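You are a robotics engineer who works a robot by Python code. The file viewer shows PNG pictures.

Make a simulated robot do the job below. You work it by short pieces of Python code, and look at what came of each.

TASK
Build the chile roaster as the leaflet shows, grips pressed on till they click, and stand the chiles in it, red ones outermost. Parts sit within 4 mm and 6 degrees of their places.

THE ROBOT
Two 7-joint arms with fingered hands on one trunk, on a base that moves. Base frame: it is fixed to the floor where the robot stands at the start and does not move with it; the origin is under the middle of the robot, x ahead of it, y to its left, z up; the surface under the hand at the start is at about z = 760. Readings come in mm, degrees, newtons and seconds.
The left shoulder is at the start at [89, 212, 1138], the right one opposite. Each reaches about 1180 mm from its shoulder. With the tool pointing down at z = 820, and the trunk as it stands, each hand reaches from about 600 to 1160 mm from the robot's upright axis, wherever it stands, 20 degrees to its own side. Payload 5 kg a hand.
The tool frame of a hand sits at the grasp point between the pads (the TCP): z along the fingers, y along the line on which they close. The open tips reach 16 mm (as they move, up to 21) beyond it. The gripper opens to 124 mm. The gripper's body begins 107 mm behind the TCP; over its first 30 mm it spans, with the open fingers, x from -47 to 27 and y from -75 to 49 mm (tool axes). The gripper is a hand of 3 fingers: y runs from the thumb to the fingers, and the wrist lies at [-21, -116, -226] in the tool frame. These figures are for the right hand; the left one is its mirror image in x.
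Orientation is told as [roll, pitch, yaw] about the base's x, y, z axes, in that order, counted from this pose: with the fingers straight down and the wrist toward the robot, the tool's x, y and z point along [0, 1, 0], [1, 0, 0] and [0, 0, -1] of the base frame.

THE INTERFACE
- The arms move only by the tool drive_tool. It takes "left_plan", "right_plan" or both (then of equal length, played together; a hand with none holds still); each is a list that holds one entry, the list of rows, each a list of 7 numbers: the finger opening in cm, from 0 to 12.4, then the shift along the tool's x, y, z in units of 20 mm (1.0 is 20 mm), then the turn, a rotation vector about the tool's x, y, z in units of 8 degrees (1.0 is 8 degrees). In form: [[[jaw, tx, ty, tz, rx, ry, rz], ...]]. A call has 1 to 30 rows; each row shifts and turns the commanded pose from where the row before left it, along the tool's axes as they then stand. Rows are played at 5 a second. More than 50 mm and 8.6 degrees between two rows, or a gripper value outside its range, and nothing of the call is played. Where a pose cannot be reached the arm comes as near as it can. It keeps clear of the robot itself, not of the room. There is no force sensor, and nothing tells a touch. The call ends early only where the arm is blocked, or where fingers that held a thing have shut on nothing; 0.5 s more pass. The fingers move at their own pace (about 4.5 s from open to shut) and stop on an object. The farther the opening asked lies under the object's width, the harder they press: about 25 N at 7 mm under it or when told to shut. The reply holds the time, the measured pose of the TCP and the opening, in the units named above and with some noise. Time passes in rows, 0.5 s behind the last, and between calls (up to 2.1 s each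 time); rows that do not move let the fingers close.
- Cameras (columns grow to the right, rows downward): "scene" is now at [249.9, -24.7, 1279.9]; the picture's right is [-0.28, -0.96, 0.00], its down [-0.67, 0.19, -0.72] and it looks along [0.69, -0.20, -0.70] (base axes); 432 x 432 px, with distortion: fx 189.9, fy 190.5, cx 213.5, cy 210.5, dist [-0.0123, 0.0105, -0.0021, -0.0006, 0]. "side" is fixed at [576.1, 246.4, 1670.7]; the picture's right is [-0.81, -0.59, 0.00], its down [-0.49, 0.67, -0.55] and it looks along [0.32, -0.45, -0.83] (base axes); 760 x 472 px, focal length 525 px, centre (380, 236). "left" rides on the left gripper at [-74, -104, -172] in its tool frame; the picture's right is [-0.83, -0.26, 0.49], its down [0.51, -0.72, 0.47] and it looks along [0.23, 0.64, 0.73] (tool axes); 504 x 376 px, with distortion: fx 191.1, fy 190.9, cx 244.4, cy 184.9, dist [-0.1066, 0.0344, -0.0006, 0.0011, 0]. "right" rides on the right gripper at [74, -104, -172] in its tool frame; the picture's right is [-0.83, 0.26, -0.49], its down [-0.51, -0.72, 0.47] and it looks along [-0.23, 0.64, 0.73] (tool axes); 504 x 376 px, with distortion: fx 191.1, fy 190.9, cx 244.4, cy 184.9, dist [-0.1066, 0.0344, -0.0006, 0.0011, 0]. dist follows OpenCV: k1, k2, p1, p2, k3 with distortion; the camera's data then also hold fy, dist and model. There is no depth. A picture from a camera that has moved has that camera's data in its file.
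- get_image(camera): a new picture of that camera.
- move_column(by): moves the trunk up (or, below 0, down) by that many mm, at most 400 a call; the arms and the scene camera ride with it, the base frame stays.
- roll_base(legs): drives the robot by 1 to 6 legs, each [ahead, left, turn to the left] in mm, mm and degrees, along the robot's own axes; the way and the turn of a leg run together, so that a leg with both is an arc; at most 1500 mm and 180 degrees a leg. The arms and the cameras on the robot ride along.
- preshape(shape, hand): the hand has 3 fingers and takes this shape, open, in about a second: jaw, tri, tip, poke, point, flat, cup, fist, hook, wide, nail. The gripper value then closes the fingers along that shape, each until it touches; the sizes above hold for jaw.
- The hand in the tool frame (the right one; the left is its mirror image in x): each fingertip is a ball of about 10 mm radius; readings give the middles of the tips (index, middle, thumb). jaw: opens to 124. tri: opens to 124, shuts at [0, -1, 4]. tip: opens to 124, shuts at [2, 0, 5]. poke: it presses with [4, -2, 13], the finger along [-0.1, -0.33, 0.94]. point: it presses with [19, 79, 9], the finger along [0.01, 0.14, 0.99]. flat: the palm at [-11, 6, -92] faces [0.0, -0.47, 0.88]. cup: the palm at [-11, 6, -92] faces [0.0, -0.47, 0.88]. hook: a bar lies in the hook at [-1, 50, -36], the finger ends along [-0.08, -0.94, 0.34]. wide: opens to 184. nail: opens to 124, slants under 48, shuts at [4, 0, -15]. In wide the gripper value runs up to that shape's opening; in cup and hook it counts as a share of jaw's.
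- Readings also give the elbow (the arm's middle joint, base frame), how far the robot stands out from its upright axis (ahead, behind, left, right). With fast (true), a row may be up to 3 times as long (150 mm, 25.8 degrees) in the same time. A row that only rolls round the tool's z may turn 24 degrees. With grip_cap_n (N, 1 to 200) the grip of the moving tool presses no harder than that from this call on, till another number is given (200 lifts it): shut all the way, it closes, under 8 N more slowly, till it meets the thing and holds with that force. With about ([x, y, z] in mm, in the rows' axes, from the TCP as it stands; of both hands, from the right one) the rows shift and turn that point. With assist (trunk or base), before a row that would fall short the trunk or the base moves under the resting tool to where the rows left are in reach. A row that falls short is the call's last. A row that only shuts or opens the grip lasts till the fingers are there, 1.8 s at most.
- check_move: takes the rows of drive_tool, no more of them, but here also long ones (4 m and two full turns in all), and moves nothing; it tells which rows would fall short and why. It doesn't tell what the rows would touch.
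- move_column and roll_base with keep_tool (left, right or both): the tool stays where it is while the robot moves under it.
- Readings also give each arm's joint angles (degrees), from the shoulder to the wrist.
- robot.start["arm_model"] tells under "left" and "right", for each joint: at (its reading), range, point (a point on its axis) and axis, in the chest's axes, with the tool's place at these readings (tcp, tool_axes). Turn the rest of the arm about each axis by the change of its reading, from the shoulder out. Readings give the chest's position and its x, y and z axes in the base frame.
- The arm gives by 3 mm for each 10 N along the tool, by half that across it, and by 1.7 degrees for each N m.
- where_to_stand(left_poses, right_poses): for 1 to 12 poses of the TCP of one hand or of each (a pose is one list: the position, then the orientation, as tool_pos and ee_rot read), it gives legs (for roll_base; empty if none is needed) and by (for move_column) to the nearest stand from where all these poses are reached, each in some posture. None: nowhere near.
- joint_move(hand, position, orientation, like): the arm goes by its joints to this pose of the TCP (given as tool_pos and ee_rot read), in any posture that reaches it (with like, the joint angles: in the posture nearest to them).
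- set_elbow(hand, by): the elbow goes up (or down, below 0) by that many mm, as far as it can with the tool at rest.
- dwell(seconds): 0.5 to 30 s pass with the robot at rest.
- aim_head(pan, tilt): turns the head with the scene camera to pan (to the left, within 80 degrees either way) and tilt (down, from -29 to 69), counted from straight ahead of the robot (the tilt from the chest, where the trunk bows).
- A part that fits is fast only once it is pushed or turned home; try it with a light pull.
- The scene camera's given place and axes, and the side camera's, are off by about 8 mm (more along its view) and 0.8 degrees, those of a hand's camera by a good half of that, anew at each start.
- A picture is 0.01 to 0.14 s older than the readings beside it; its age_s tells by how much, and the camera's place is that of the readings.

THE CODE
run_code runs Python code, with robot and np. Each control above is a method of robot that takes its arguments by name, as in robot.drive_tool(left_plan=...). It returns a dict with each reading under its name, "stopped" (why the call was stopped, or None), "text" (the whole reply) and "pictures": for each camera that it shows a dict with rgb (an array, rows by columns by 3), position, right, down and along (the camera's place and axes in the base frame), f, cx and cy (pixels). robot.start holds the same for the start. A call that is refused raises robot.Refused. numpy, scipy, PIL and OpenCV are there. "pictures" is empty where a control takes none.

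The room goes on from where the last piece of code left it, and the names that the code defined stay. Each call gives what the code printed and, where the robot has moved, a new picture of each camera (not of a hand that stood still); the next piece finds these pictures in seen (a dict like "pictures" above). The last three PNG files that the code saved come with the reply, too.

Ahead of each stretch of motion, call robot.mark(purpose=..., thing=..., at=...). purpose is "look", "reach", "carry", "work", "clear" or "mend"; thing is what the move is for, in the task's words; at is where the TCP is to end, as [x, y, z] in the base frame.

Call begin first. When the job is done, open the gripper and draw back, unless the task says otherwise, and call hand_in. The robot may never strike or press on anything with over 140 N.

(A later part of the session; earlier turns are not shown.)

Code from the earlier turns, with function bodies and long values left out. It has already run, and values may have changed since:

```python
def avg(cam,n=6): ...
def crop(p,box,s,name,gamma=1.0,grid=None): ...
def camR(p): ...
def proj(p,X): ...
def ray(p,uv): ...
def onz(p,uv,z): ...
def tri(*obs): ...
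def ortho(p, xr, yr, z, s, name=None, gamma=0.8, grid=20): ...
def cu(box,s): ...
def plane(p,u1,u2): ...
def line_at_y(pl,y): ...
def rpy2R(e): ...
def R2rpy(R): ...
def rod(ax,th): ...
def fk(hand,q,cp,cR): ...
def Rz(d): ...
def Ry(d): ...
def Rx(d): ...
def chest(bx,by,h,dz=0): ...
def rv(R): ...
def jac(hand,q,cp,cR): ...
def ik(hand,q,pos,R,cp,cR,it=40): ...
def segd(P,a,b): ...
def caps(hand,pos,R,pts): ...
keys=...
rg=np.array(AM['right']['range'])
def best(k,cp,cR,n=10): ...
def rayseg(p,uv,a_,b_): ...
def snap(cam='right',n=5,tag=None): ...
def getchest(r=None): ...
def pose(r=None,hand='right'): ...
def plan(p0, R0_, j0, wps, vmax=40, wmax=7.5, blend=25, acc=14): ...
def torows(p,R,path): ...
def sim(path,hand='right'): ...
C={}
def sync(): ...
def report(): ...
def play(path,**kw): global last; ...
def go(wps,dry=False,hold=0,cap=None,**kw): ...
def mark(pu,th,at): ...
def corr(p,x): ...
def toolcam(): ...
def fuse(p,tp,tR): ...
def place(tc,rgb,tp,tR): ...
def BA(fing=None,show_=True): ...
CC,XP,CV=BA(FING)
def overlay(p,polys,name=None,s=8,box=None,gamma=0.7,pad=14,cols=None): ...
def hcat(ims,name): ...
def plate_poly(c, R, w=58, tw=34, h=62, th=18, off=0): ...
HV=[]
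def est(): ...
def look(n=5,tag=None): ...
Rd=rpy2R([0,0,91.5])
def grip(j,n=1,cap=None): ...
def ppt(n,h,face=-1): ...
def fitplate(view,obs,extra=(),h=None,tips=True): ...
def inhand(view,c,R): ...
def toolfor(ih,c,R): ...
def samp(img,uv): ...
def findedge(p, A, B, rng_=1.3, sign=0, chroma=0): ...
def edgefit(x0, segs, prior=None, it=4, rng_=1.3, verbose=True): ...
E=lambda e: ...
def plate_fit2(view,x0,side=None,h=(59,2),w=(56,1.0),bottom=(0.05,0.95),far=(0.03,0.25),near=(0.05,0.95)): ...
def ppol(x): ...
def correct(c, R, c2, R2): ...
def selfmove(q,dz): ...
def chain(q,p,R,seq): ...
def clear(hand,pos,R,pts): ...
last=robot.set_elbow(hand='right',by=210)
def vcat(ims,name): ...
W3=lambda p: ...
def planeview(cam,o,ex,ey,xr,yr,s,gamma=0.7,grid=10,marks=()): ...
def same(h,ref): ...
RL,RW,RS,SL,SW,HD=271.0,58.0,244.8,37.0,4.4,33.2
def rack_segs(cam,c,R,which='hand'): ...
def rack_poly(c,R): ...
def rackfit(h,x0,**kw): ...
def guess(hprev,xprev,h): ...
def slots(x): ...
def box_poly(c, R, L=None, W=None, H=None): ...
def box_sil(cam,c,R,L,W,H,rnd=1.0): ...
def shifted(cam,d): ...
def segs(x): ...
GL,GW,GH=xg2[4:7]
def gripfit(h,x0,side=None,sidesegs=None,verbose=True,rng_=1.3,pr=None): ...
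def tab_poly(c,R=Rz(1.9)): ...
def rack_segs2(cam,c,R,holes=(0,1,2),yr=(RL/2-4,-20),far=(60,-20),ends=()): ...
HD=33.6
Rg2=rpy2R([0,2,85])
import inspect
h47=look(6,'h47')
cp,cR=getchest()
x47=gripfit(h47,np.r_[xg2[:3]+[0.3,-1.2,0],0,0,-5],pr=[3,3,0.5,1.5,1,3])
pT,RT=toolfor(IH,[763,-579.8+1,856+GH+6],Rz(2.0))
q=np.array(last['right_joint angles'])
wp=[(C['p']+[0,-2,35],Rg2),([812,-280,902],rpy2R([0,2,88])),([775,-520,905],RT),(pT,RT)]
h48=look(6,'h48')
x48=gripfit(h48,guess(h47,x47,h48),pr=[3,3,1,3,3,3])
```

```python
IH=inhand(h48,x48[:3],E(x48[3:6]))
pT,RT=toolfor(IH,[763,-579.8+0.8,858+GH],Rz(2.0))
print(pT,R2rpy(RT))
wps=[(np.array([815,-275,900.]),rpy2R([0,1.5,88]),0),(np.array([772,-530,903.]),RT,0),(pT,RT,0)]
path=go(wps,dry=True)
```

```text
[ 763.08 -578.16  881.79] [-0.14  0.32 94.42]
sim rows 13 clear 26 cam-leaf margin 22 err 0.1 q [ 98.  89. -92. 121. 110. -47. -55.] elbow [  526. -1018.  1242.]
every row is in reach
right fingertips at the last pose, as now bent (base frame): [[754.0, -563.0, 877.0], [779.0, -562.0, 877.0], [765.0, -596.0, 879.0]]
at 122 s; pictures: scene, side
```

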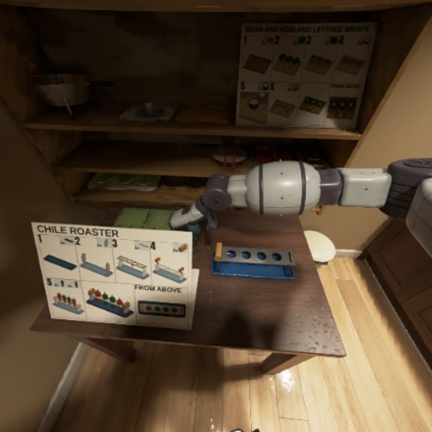

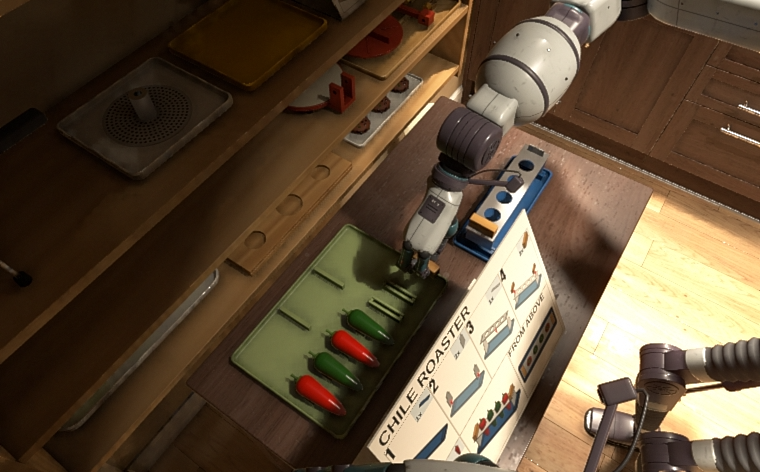

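```python
go(wps,vmax=34)
h49=look(8,'h49'); s49=corr(avg('side',8),CC[1])
x49=gripfit(h49,guess(h48,x48,h49),pr=[3,3,1,3,3,3])
overlay(h49,box_poly(x49[:3],E(x49[3:6]))+tab_poly([763,-579.8,846.7]),'a.png',s=8,pad=40)
overlay(s49,box_poly(x49[:3],E(x49[3:6]))+tab_poly([763,-579.8,846.7]),'b.png',s=12,pad=24)
```

```text
t 125.6 stopped None pos [ 765.5 -579.5  880.9] rot [0.1, 0.2, 94.5] open 14.1 | meas-cmd [ 2.42 -1.34 -0.89] [0.1  0.24 0.08]
   q [94.4, 89.3, -88.6, 121.0, 110.3, -47.6, -55.4] elbow [526.4, -1020.4, 1238.4] chest [ 216.  -399.3 1264.9] clear 159 wrist-roaster tips [[8.3, 16.5, 5.4], [-16.0, 15.9, 4.6], [-0.6, -17.1, 2.5]]
view 49 h49 tool [ 764.45 -580.21  880.76] [ 0.06  0.22 94.51] minus cmd [ 1.37 -2.05 -1.03]
fit [ 765.22 -580.95  881.67   -0.02    1.01    1.23] 
 sd [0.44 0.55 0.78 0.92 1.4  1.02]
 res {0: [1.3, -0.7, -0.7], 1: [-0.0, -0.3, -0.7, 0.0, 0.3], 2: [-0.5, -0.2], 3: [1.1, -0.8], 4: [0.2, -0.0, -0.0], 5: [-0.4, -0.5]} [-0.7  0.6  0.3  0.  -0.6 -0.   0.3 -0.3]
grip top [ 765.22 -580.95  881.67   -0.02    1.01    1.23] bottom [ 764.78 -580.97  856.39] in tool [-0.72 -0.81 -0.9 ] [ 0.23  0.96 -1.78]
at 126 s; pictures: scene, right, side, a.png, b.png
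```

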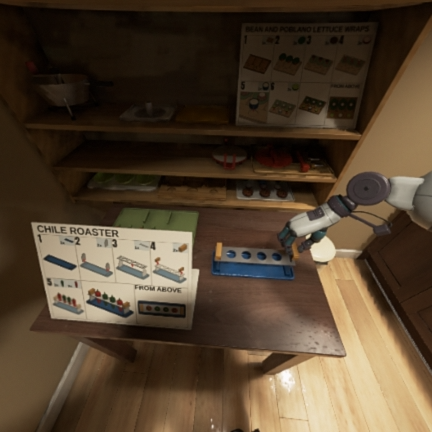

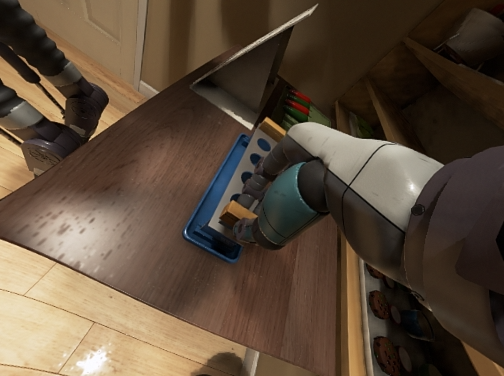

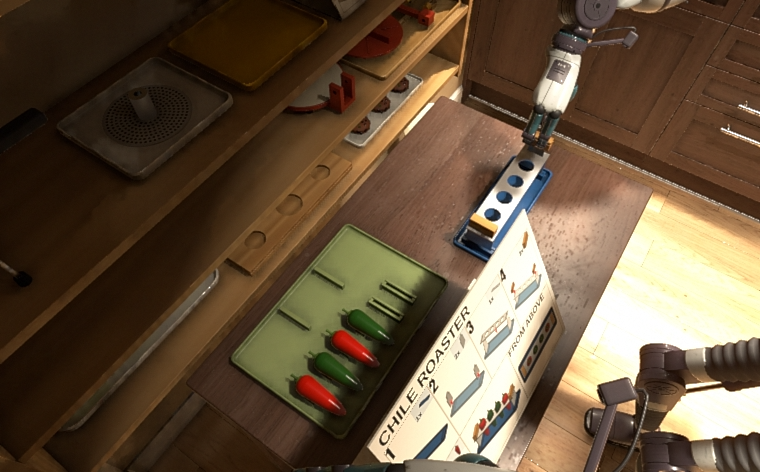

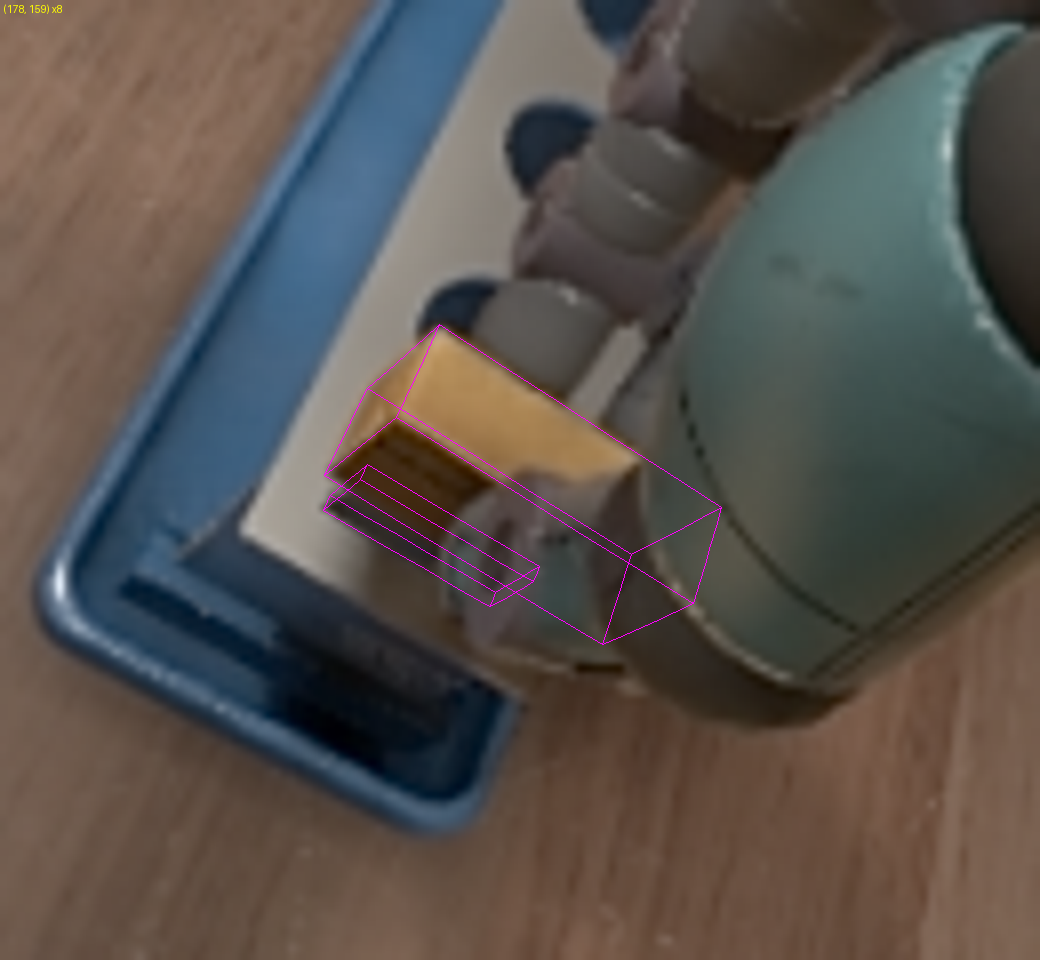

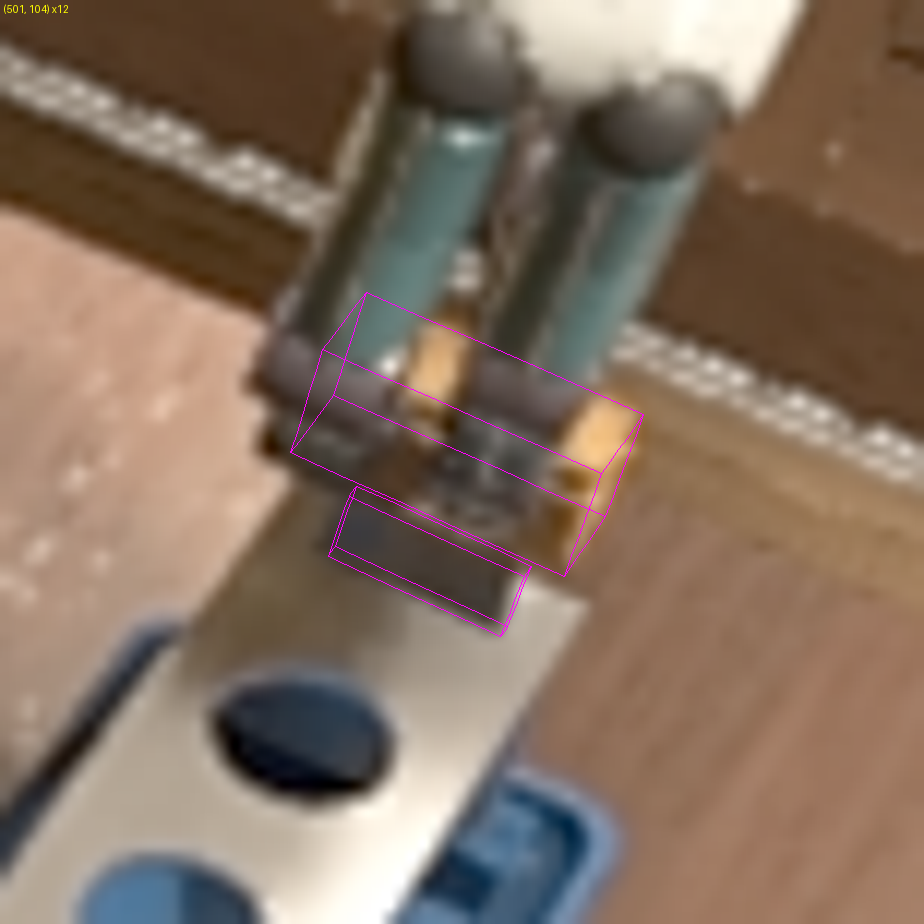

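```python
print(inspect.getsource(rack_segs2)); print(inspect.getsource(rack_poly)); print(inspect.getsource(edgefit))
a=crop(h49,(200,195,255,250),16,None,0.6); b=overlay(h49,box_poly(x49[:3],E(x49[3:6]))+tab_poly([763,-579.8,846.7])+rack_poly(np.array([759,-457.3,831]),Rz(2.15)),None,16,(200,195,255,250),0.6)
hcat([a,b]).save('a.png')
a=crop(s49,(512,120,562,170),16,None,0.7); b=overlay(s49,box_poly(x49[:3],E(x49[3:6]))+tab_poly([763,-579.8,846.7])+rack_poly(np.array([759,-457.3,831]),Rz(2.15)),None,16,(512,120,562,170),0.7)
hcat([a,b]).save('b.png')
```

```text
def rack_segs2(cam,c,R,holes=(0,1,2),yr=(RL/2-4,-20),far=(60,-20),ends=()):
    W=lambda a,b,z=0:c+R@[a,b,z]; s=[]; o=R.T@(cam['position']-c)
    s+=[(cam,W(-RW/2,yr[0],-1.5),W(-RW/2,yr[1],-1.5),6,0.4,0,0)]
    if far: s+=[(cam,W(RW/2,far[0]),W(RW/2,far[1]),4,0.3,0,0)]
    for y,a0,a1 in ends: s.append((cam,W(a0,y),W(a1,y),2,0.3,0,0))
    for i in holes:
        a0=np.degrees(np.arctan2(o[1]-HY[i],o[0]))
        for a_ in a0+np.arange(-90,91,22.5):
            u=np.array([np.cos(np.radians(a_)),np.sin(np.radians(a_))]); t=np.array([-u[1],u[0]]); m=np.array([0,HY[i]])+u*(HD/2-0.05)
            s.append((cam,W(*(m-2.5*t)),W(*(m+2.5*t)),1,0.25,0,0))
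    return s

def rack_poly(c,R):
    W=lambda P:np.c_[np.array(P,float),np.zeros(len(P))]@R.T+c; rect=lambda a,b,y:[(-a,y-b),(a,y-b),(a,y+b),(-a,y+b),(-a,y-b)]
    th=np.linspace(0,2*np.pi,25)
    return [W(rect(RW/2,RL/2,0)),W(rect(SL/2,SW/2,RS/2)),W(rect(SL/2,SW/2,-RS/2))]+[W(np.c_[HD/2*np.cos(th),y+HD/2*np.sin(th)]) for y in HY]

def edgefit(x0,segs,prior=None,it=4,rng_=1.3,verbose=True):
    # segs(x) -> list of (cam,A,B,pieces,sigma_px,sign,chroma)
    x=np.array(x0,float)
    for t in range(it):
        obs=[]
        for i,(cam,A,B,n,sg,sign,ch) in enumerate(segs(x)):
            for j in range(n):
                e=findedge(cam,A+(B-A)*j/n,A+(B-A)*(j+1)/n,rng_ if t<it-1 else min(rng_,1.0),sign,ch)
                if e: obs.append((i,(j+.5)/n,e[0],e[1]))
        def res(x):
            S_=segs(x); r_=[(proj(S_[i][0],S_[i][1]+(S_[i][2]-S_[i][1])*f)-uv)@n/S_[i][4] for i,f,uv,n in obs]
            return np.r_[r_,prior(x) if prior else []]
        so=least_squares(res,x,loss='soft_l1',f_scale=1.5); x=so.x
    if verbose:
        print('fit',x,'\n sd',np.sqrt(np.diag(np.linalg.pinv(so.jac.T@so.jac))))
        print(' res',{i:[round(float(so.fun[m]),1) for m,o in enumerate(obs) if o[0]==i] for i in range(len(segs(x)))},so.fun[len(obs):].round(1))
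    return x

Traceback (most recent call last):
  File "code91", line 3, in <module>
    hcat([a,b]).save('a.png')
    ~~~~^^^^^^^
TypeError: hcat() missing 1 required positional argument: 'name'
at 126 s; pictures: none, as the robot has not moved
```

```python
hcat([a,b],'a.png')
a=crop(s49,(512,120,562,170),16,None,0.7); b=overlay(s49,box_poly(x49[:3],E(x49[3:6]))+tab_poly([763,-579.8,846.7])+rack_poly(np.array([759,-457.3,831]),Rz(2.15)),None,16,(512,120,562,170),0.7)
hcat([a,b],'b.png')
overlay(h49,rack_poly(np.array([759,-457.3,831]),Rz(2.15))+box_poly(np.array([754.4,-335,856.6]),Rz(2.15)),'c.png',s=7,pad=20)
print(RW,RL,SL,SW,RS,HD)
```

```text
58.0 271.0 37.0 4.4 244.8 33.6
at 126 s; pictures: a.png, b.png, c.png
```

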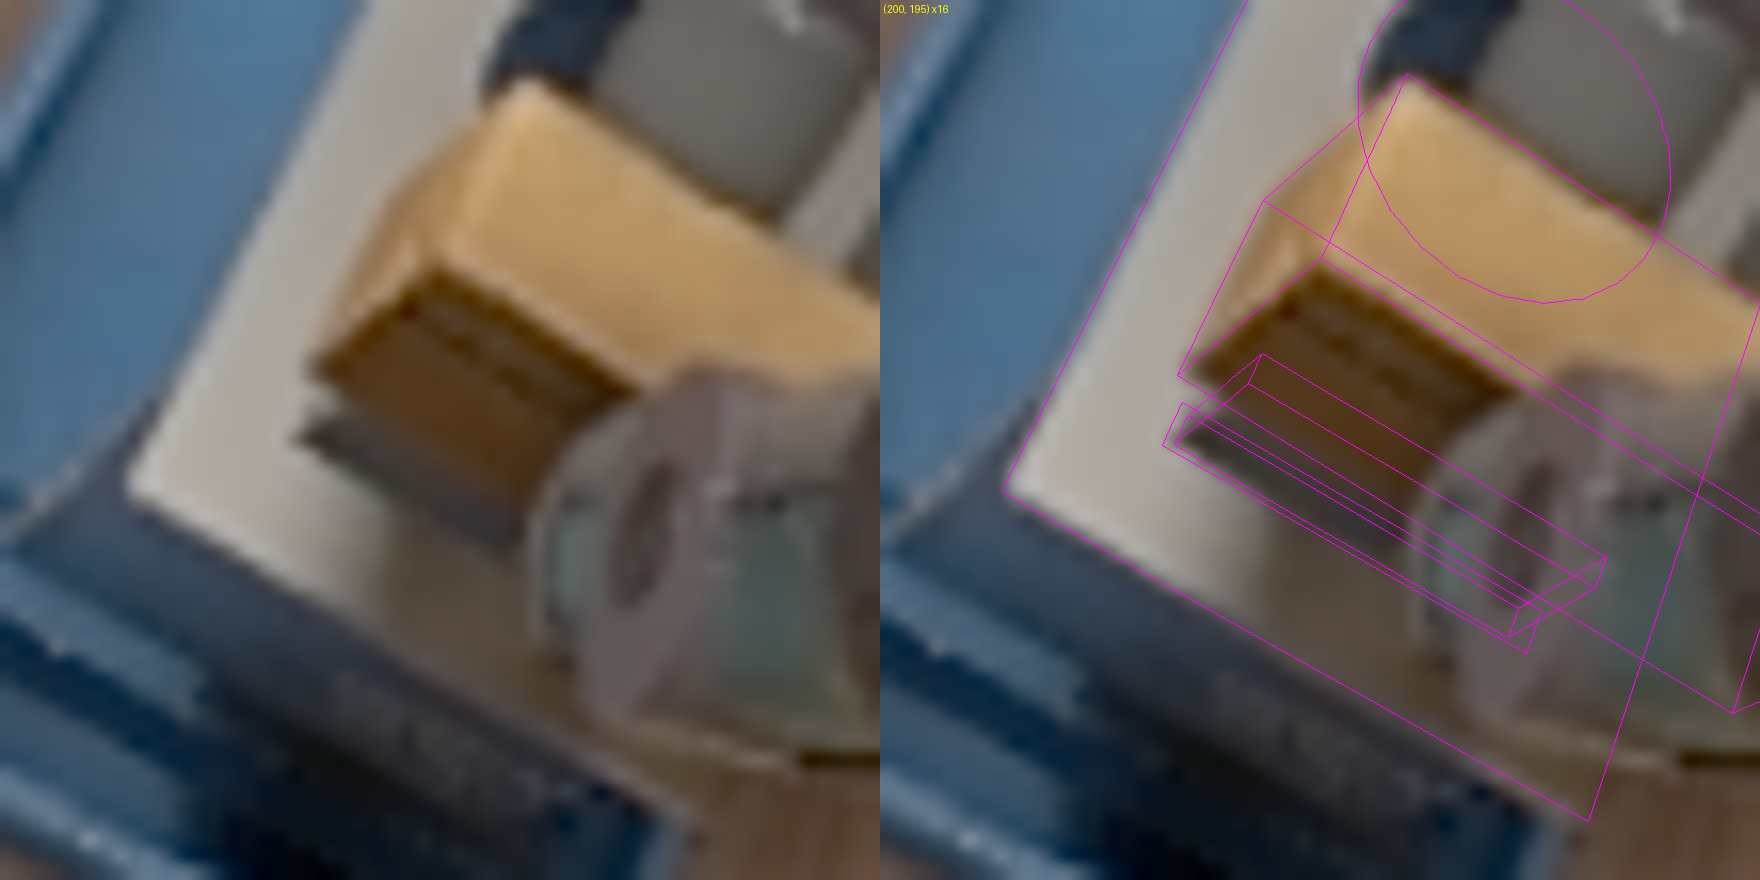

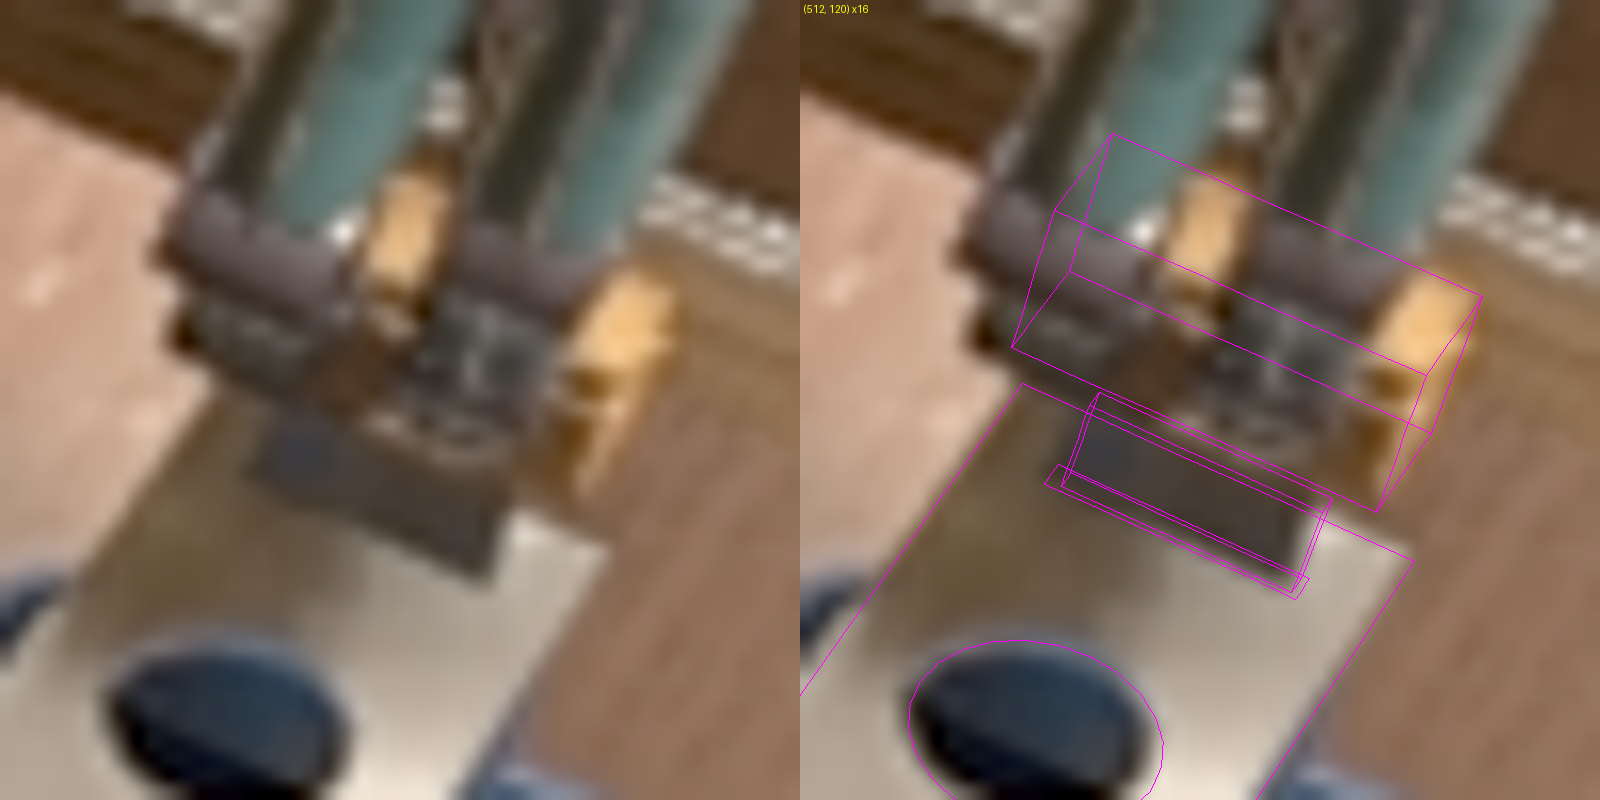

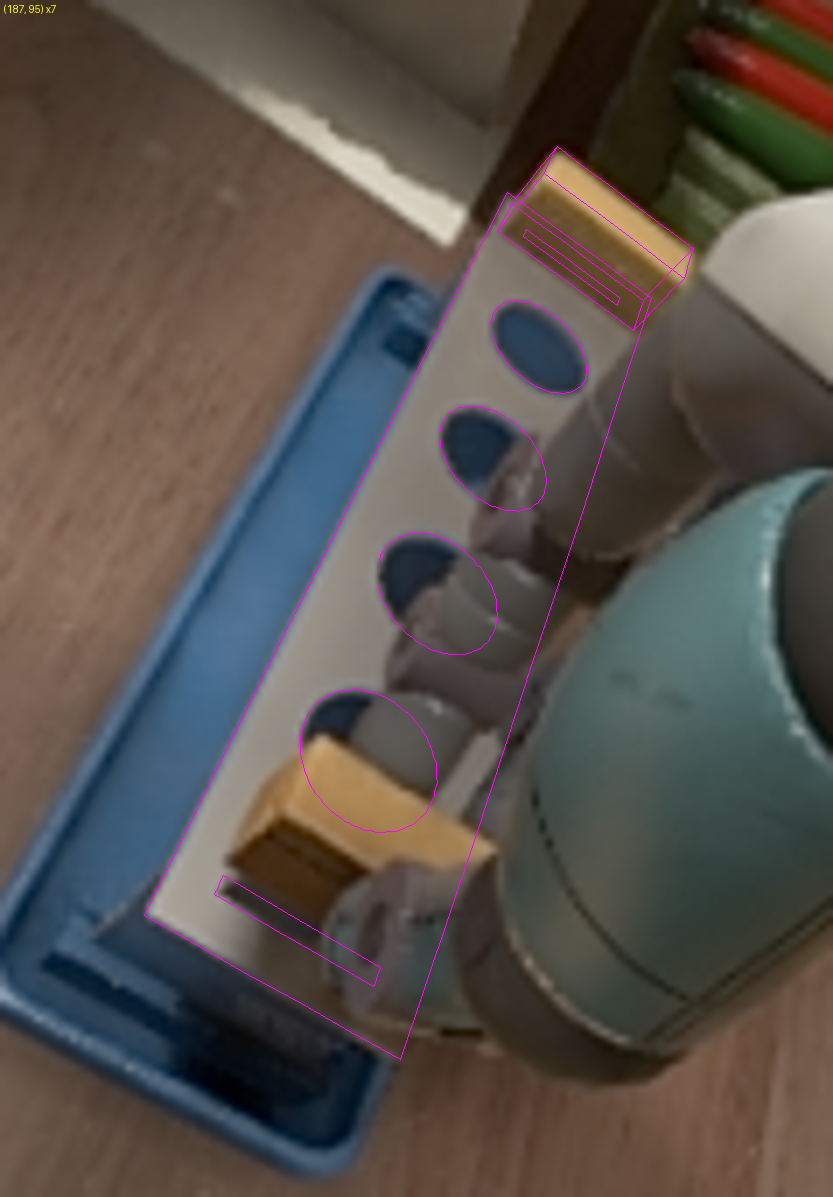

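```python
go([(C['p']+[-1.0,1.3,-8],Rz(0.4)@C['R'],0)],vmax=8)
h50=look(8,'h50'); s50=corr(avg('side',8),CC[1])
x50=gripfit(h50,guess(h48,x48,h50),pr=[3,3,1,3,3,3])
def rackfit(h,c0=(759,-457.3,831),yaw=2.15,holes=(0,),yr=(100,-132),far=None,ends=((-RL/2,-26,-8),),verbose=True):
    def segs(x): return rack_segs2(h,np.r_[x[:2],c0[2]],Rz(x[2]),holes,yr,far,ends)
    return edgefit([c0[0],c0[1],yaw],segs,lambda x:(x-[c0[0],c0[1],yaw])/[5,5,2],verbose=verbose)
r50=rackfit(h50); print('slot',np.r_[r50[:2],0]+Rz(r50[2])@[0,-RS/2,0])
P=box_poly(x50[:3],E(x50[3:6]))+tab_poly([763.3,-579.7,846.7])+rack_poly(np.array([759,-457.3,831]),Rz(2.15))
hcat([crop(h50,(200,195,255,250),16,None,0.6),overlay(h50,P,None,16,(200,195,255,250),0.6)],'a.png')
hcat([crop(s50,(512,120,562,170),16,None,0.7),overlay(s50,P,None,16,(512,120,562,170),0.7)],'b.png')
```

```text
t 126.5 stopped None pos [ 764.  -579.3  873.6] rot [0.2, 0.3, 95.0] open 14.1 | meas-cmd [ 1.92 -2.44 -0.19] [-0.01  0.34  0.17]
   q [93.8, 88.8, -88.8, 120.7, 110.0, -47.1, -55.9] elbow [524.9, -1015.4, 1237.7] chest [ 215.9 -399.4 1264.9] clear 152 wrist-roaster tips [[8.3, 16.5, 5.4], [-16.0, 15.9, 4.6], [-0.6, -17.1, 2.5]]
view 50 h50 tool [ 763.86 -578.5   872.73] [ 0.17  0.29 95.07] minus cmd [ 1.78 -1.64 -1.06]
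fit [ 765.13 -579.25  873.45    0.62    2.15    1.9 ] 
 sd [0.54 0.57 0.81 0.96 1.64 1.06]
 res {0: [-0.0, 1.7, -1.3], 1: [-0.3, -0.7, -0.6, 0.0, 0.4], 2: [-0.2, -0.2], 3: [1.4, -2.5], 4: [0.4, 0.1, 0.2], 5: [-0.6, -0.6]} [-0.6  0.5  0.4  0.  -0.8  0.2  0.6 -0.2]
grip top [ 765.13 -579.25  873.45    0.62    2.15    1.9 ] bottom [ 764.17 -579.01  848.2 ] in tool [-1.19 -0.86 -0.72] [ 0.95  1.98 -1.67]
fit [ 759.01 -457.32    2.47] 
 sd [0.2  0.27 0.15]
 res {0: [0.0, 0.0, 0.3, 0.2, -0.0, -0.0], 1: [1.0, 0.7], 2: [0.8], 3: [0.0], 4: [-0.4], 5: [-0.4], 6: [-0.8], 7: [-0.8], 8: [-1.2], 9: [-0.0], 10: [1.6]} [ 0.  -0.   0.2]
slot [ 764.27 -579.6     0.  ]
at 126 s; pictures: scene, right, side, a.png, b.png
```

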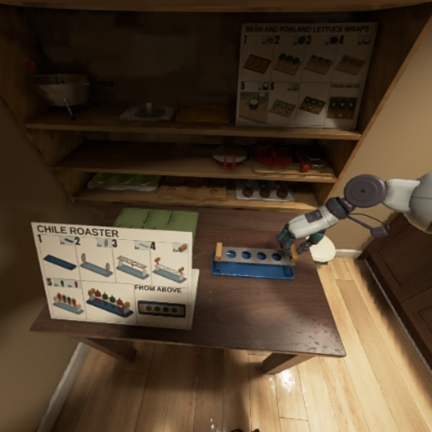

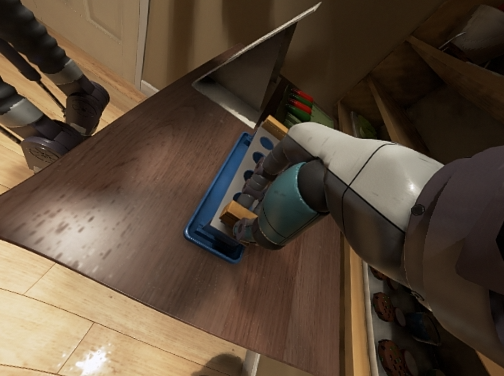

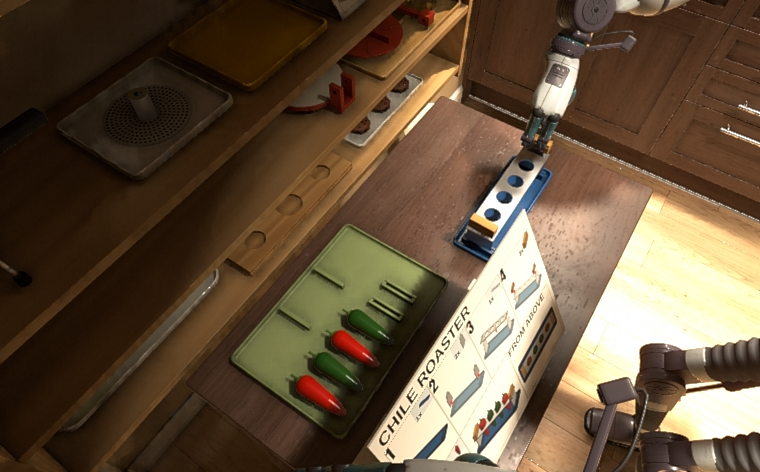

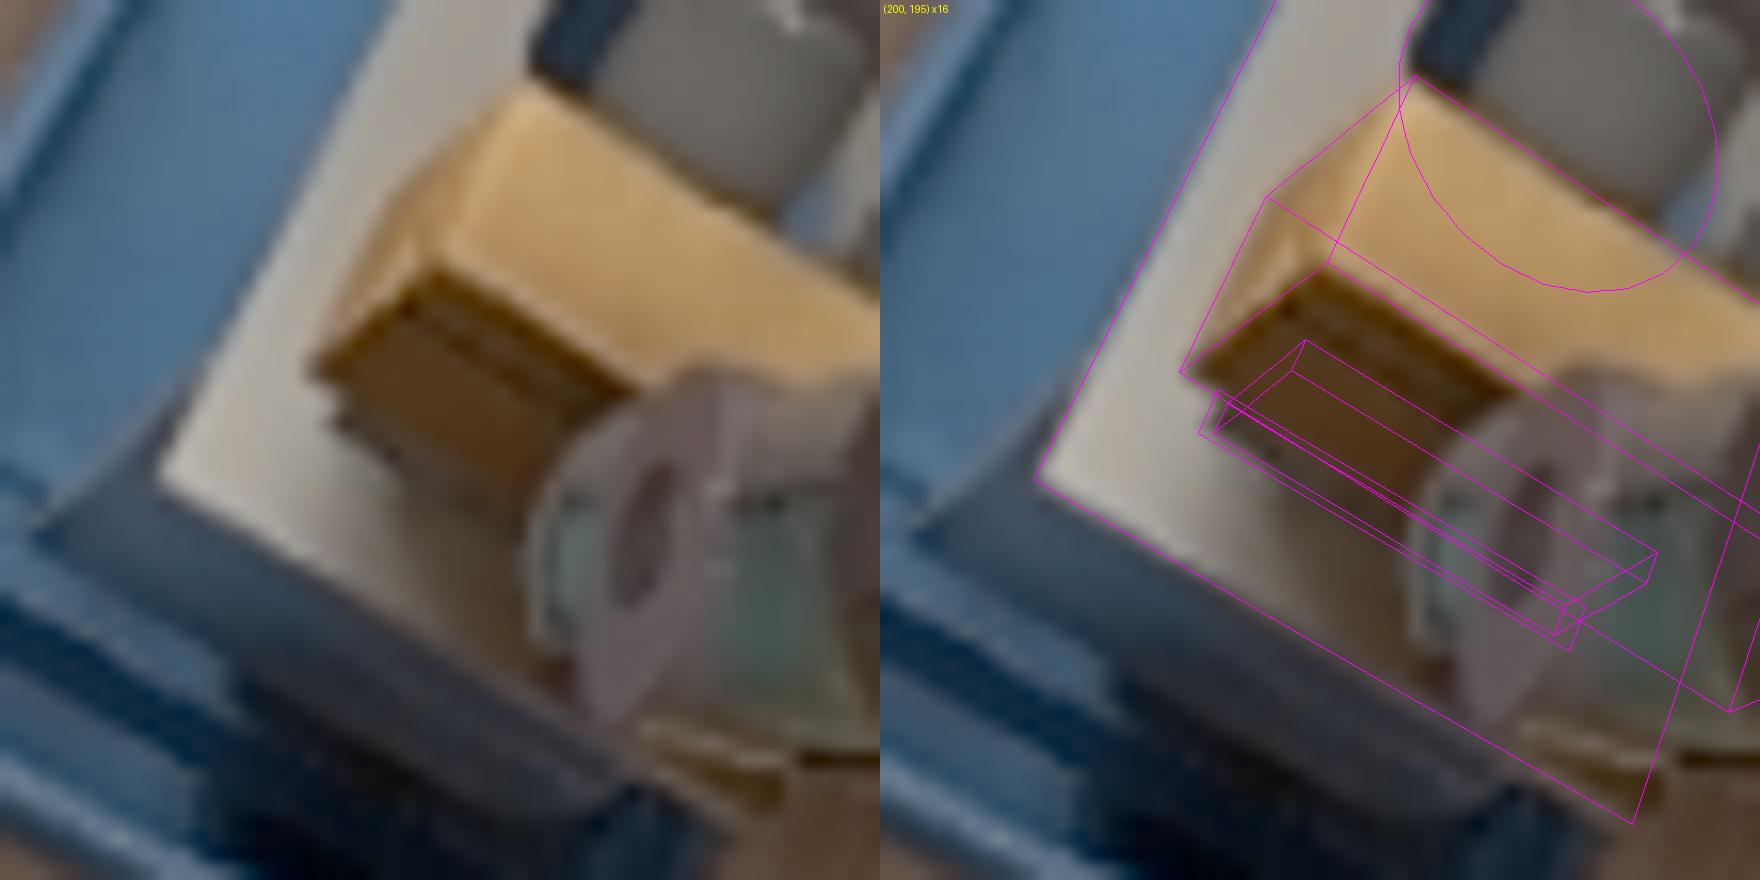

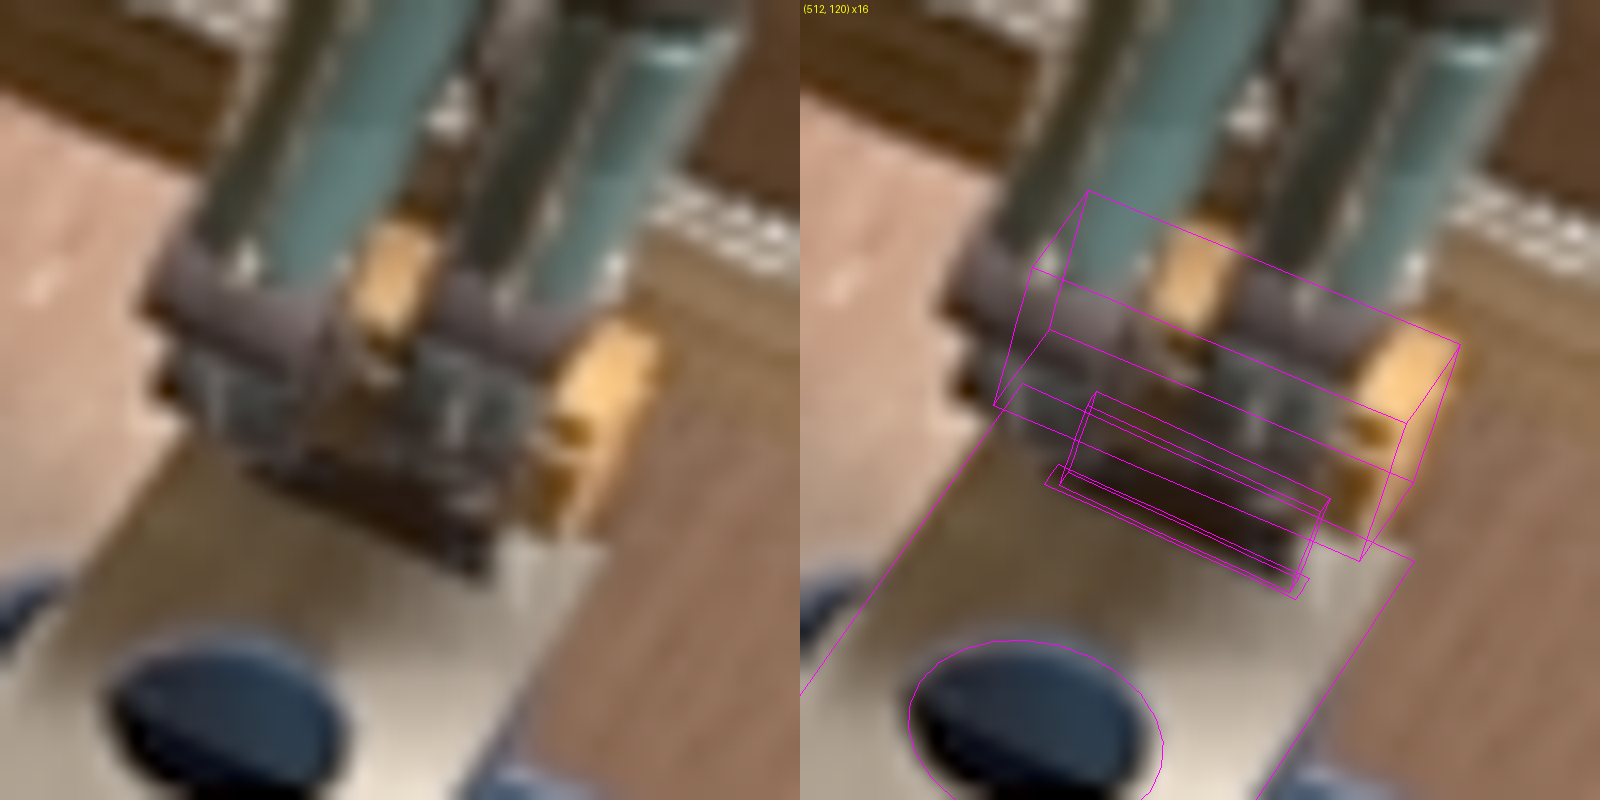

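```python
go([(C['p']+[0,-0.3,-5],C['R'],0)],vmax=4)
h51=look(8,'h51'); s51=corr(avg('side',8),CC[1])
x51=gripfit(h51,guess(h48,x48,h51),pr=[3,3,1,3,1,3],verbose=False)
r51=rackfit(h51,verbose=False); print('slot',np.r_[r51[:2],0]+Rz(r51[2])@[0,-RS/2,0])
hcat([crop(h50,(200,185,265,250),12,None,0.6),crop(h51,(200,185,265,250),12,None,0.6)],'a.png')
hcat([crop(s50,(512,120,562,170),14,None,0.7),crop(s51,(512,120,562,170),14,None,0.7)],'b.png')
```

```text
t 127.3 stopped None pos [ 763.8 -577.7  868.1] rot [0.3, 0.3, 95.0] open 14.1 | meas-cmd [ 1.72 -0.54 -0.69] [-0.02  0.44  0.17]
   q [93.3, 88.6, -89.0, 120.5, 109.8, -46.6, -56.2] elbow [531.2, -1014.4, 1237.9] chest [ 215.9 -399.4 1264.9] clear 146 wrist-roaster tips [[8.3, 16.5, 5.4], [-16.0, 15.9, 4.6], [1.4, -16.7, 3.6]]
view 51 h51 tool [ 763.18 -577.98  866.88] [ 0.23  0.3  95.07] minus cmd [ 1.1  -0.82 -1.9 ]
grip top [ 763.68 -578.59  867.78   -0.04    0.33    1.75] bottom [ 763.53 -578.61  842.5 ] in tool [-0.44 -0.65 -0.9 ] [ 0.28  0.12 -1.82]
slot [ 764.14 -579.75    0.  ]
at 127 s; pictures: scene, right, side, a.png, b.png
```

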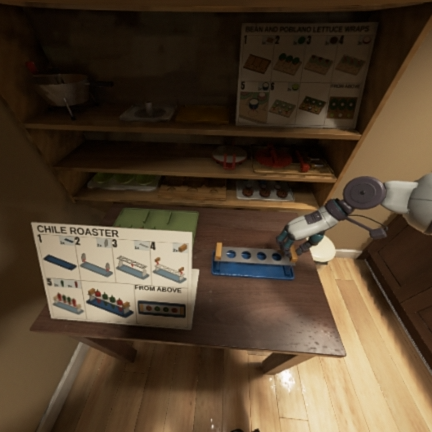

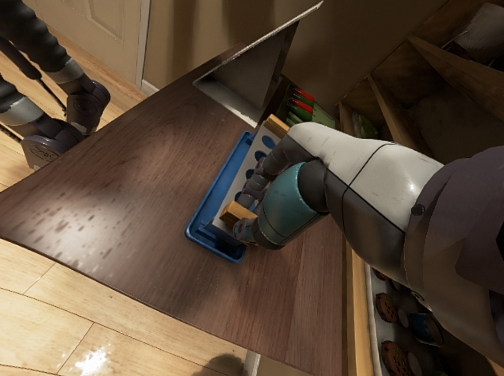

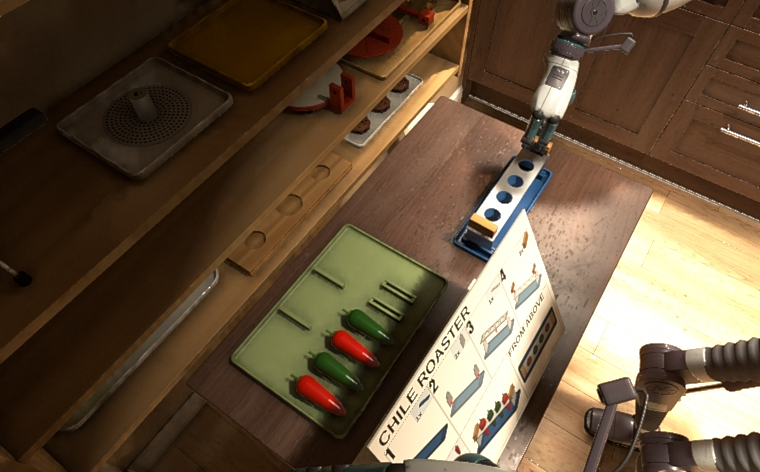

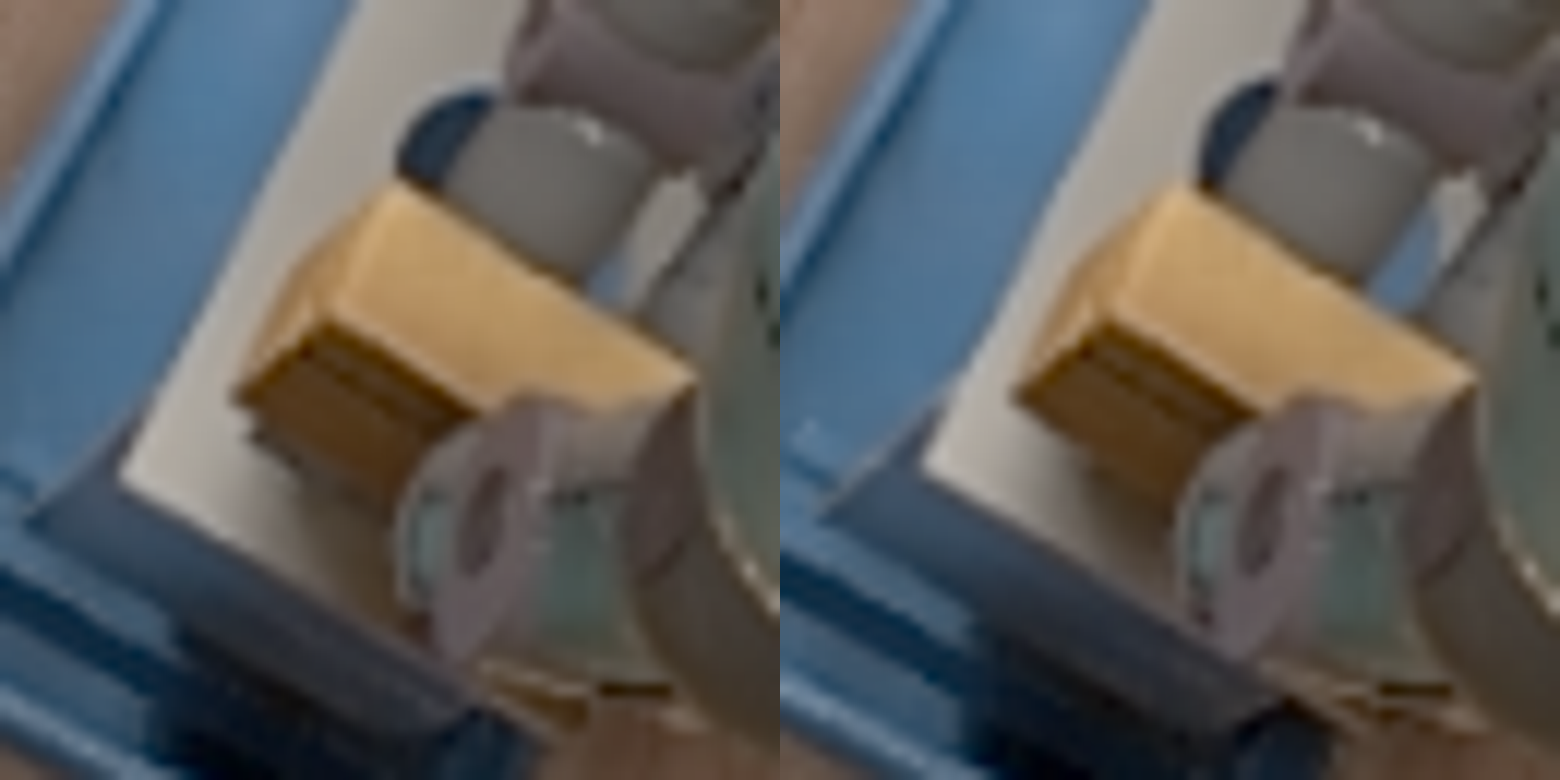

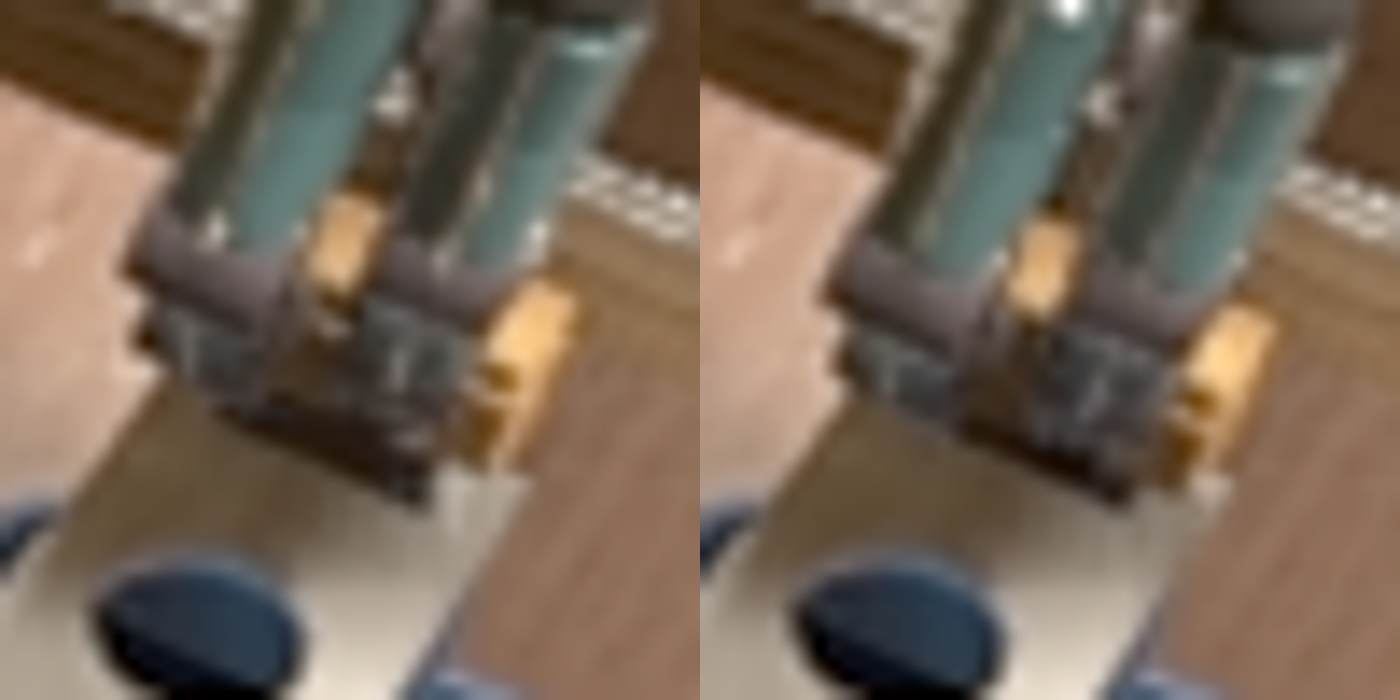

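```python
mark('work','second grip',C['p']+[0,-0.7,-16])
go([(C['p']+[0,-0.7,-8],C['R'],0)],vmax=5)
h52=look(8,'h52'); s52=corr(avg('side',8),CC[1])
x52=gripfit(h52,guess(h48,x48,h52),pr=[3,3,1,3,1,3],verbose=False)
r52=rackfit(h52,verbose=False); print('slot',np.r_[r52[:2],0]+Rz(r52[2])@[0,-RS/2,0])
hcat([crop(h51,(200,185,265,250),12,None,0.6),crop(h52,(200,185,265,250),12,None,0.6)],'a.png')
hcat([crop(s51,(512,120,562,170),14,None,0.7),crop(s52,(512,120,562,170),14,None,0.7)],'b.png')
for h in HV[34:46]: print(h['tag'],h['cmd'][0],h['tp']-h['cmd'][0])
```

```text
t 128.0 stopped None pos [ 763.1 -579.5  860.3] rot [0.3, 0.3, 94.9] open 14.1 | meas-cmd [ 1.02 -1.64 -0.49] [-0.02  0.44  0.07]
   q [92.7, 88.4, -89.3, 120.1, 109.8, -45.9, -56.8] elbow [530.6, -1014.2, 1237.9] chest [ 216.  -399.4 1264.9] clear 139 wrist-roaster tips [[8.3, 16.5, 5.4], [-16.0, 15.9, 4.6], [-0.4, -16.6, 3.2]]
view 52 h52 tool [ 762.52 -579.7   860.28] [ 0.22  0.25 94.99] minus cmd [ 0.43 -1.84 -0.5 ]
grip top [ 762.86 -580.19  861.      0.28    0.22    1.95] bottom [ 762.76 -580.07  835.73] in tool [-0.3  -0.52 -0.72] [ 0.54  0.01 -1.54]
slot [ 763.86 -579.6     0.  ]
rack released [ 759.56 -456.05  831.54] [ 0.31 -0.26 -1.21]
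above grip1 [ 869.29 -195.08  819.8 ] [ 0.34 -0.34 -0.93]
above grip1 b [ 923.73 -167.55  814.3 ] [ 0.72 -0.67 -1.64]
at grip1 [ 925.52 -168.31  789.8 ] [ 0.36 -0.87 -0.88]
grip1 gripped [ 925.52 -168.31  789.8 ] [ 0.45 -0.94 -0.74]
grip1 above left tab [ 753.23 -334.29  877.15] [ 0.19 -0.33 -0.63]
grip1 on tip [ 753.03 -332.79  865.15] [ 0.65 -0.13  0.4 ]
grip1 on 2 [ 752.83 -333.39  861.65] [-0.4  -1.1  -0.86]
grip1 on 3 [ 753.13 -333.09  852.65] [-0.68 -0.75 -0.98]
grip1 pressed [ 753.13 -333.09  846.15] [-0.15 -0.24  5.91]
grip1 pulled [ 753.13 -333.09  856.65] [ 1.59 -0.53 -0.32]
above grip2 [ 801.58 -209.5   818.87] [ 0.38 -1.01 -1.53]
at 128 s; pictures: scene, right, side, a.png, b.png
```

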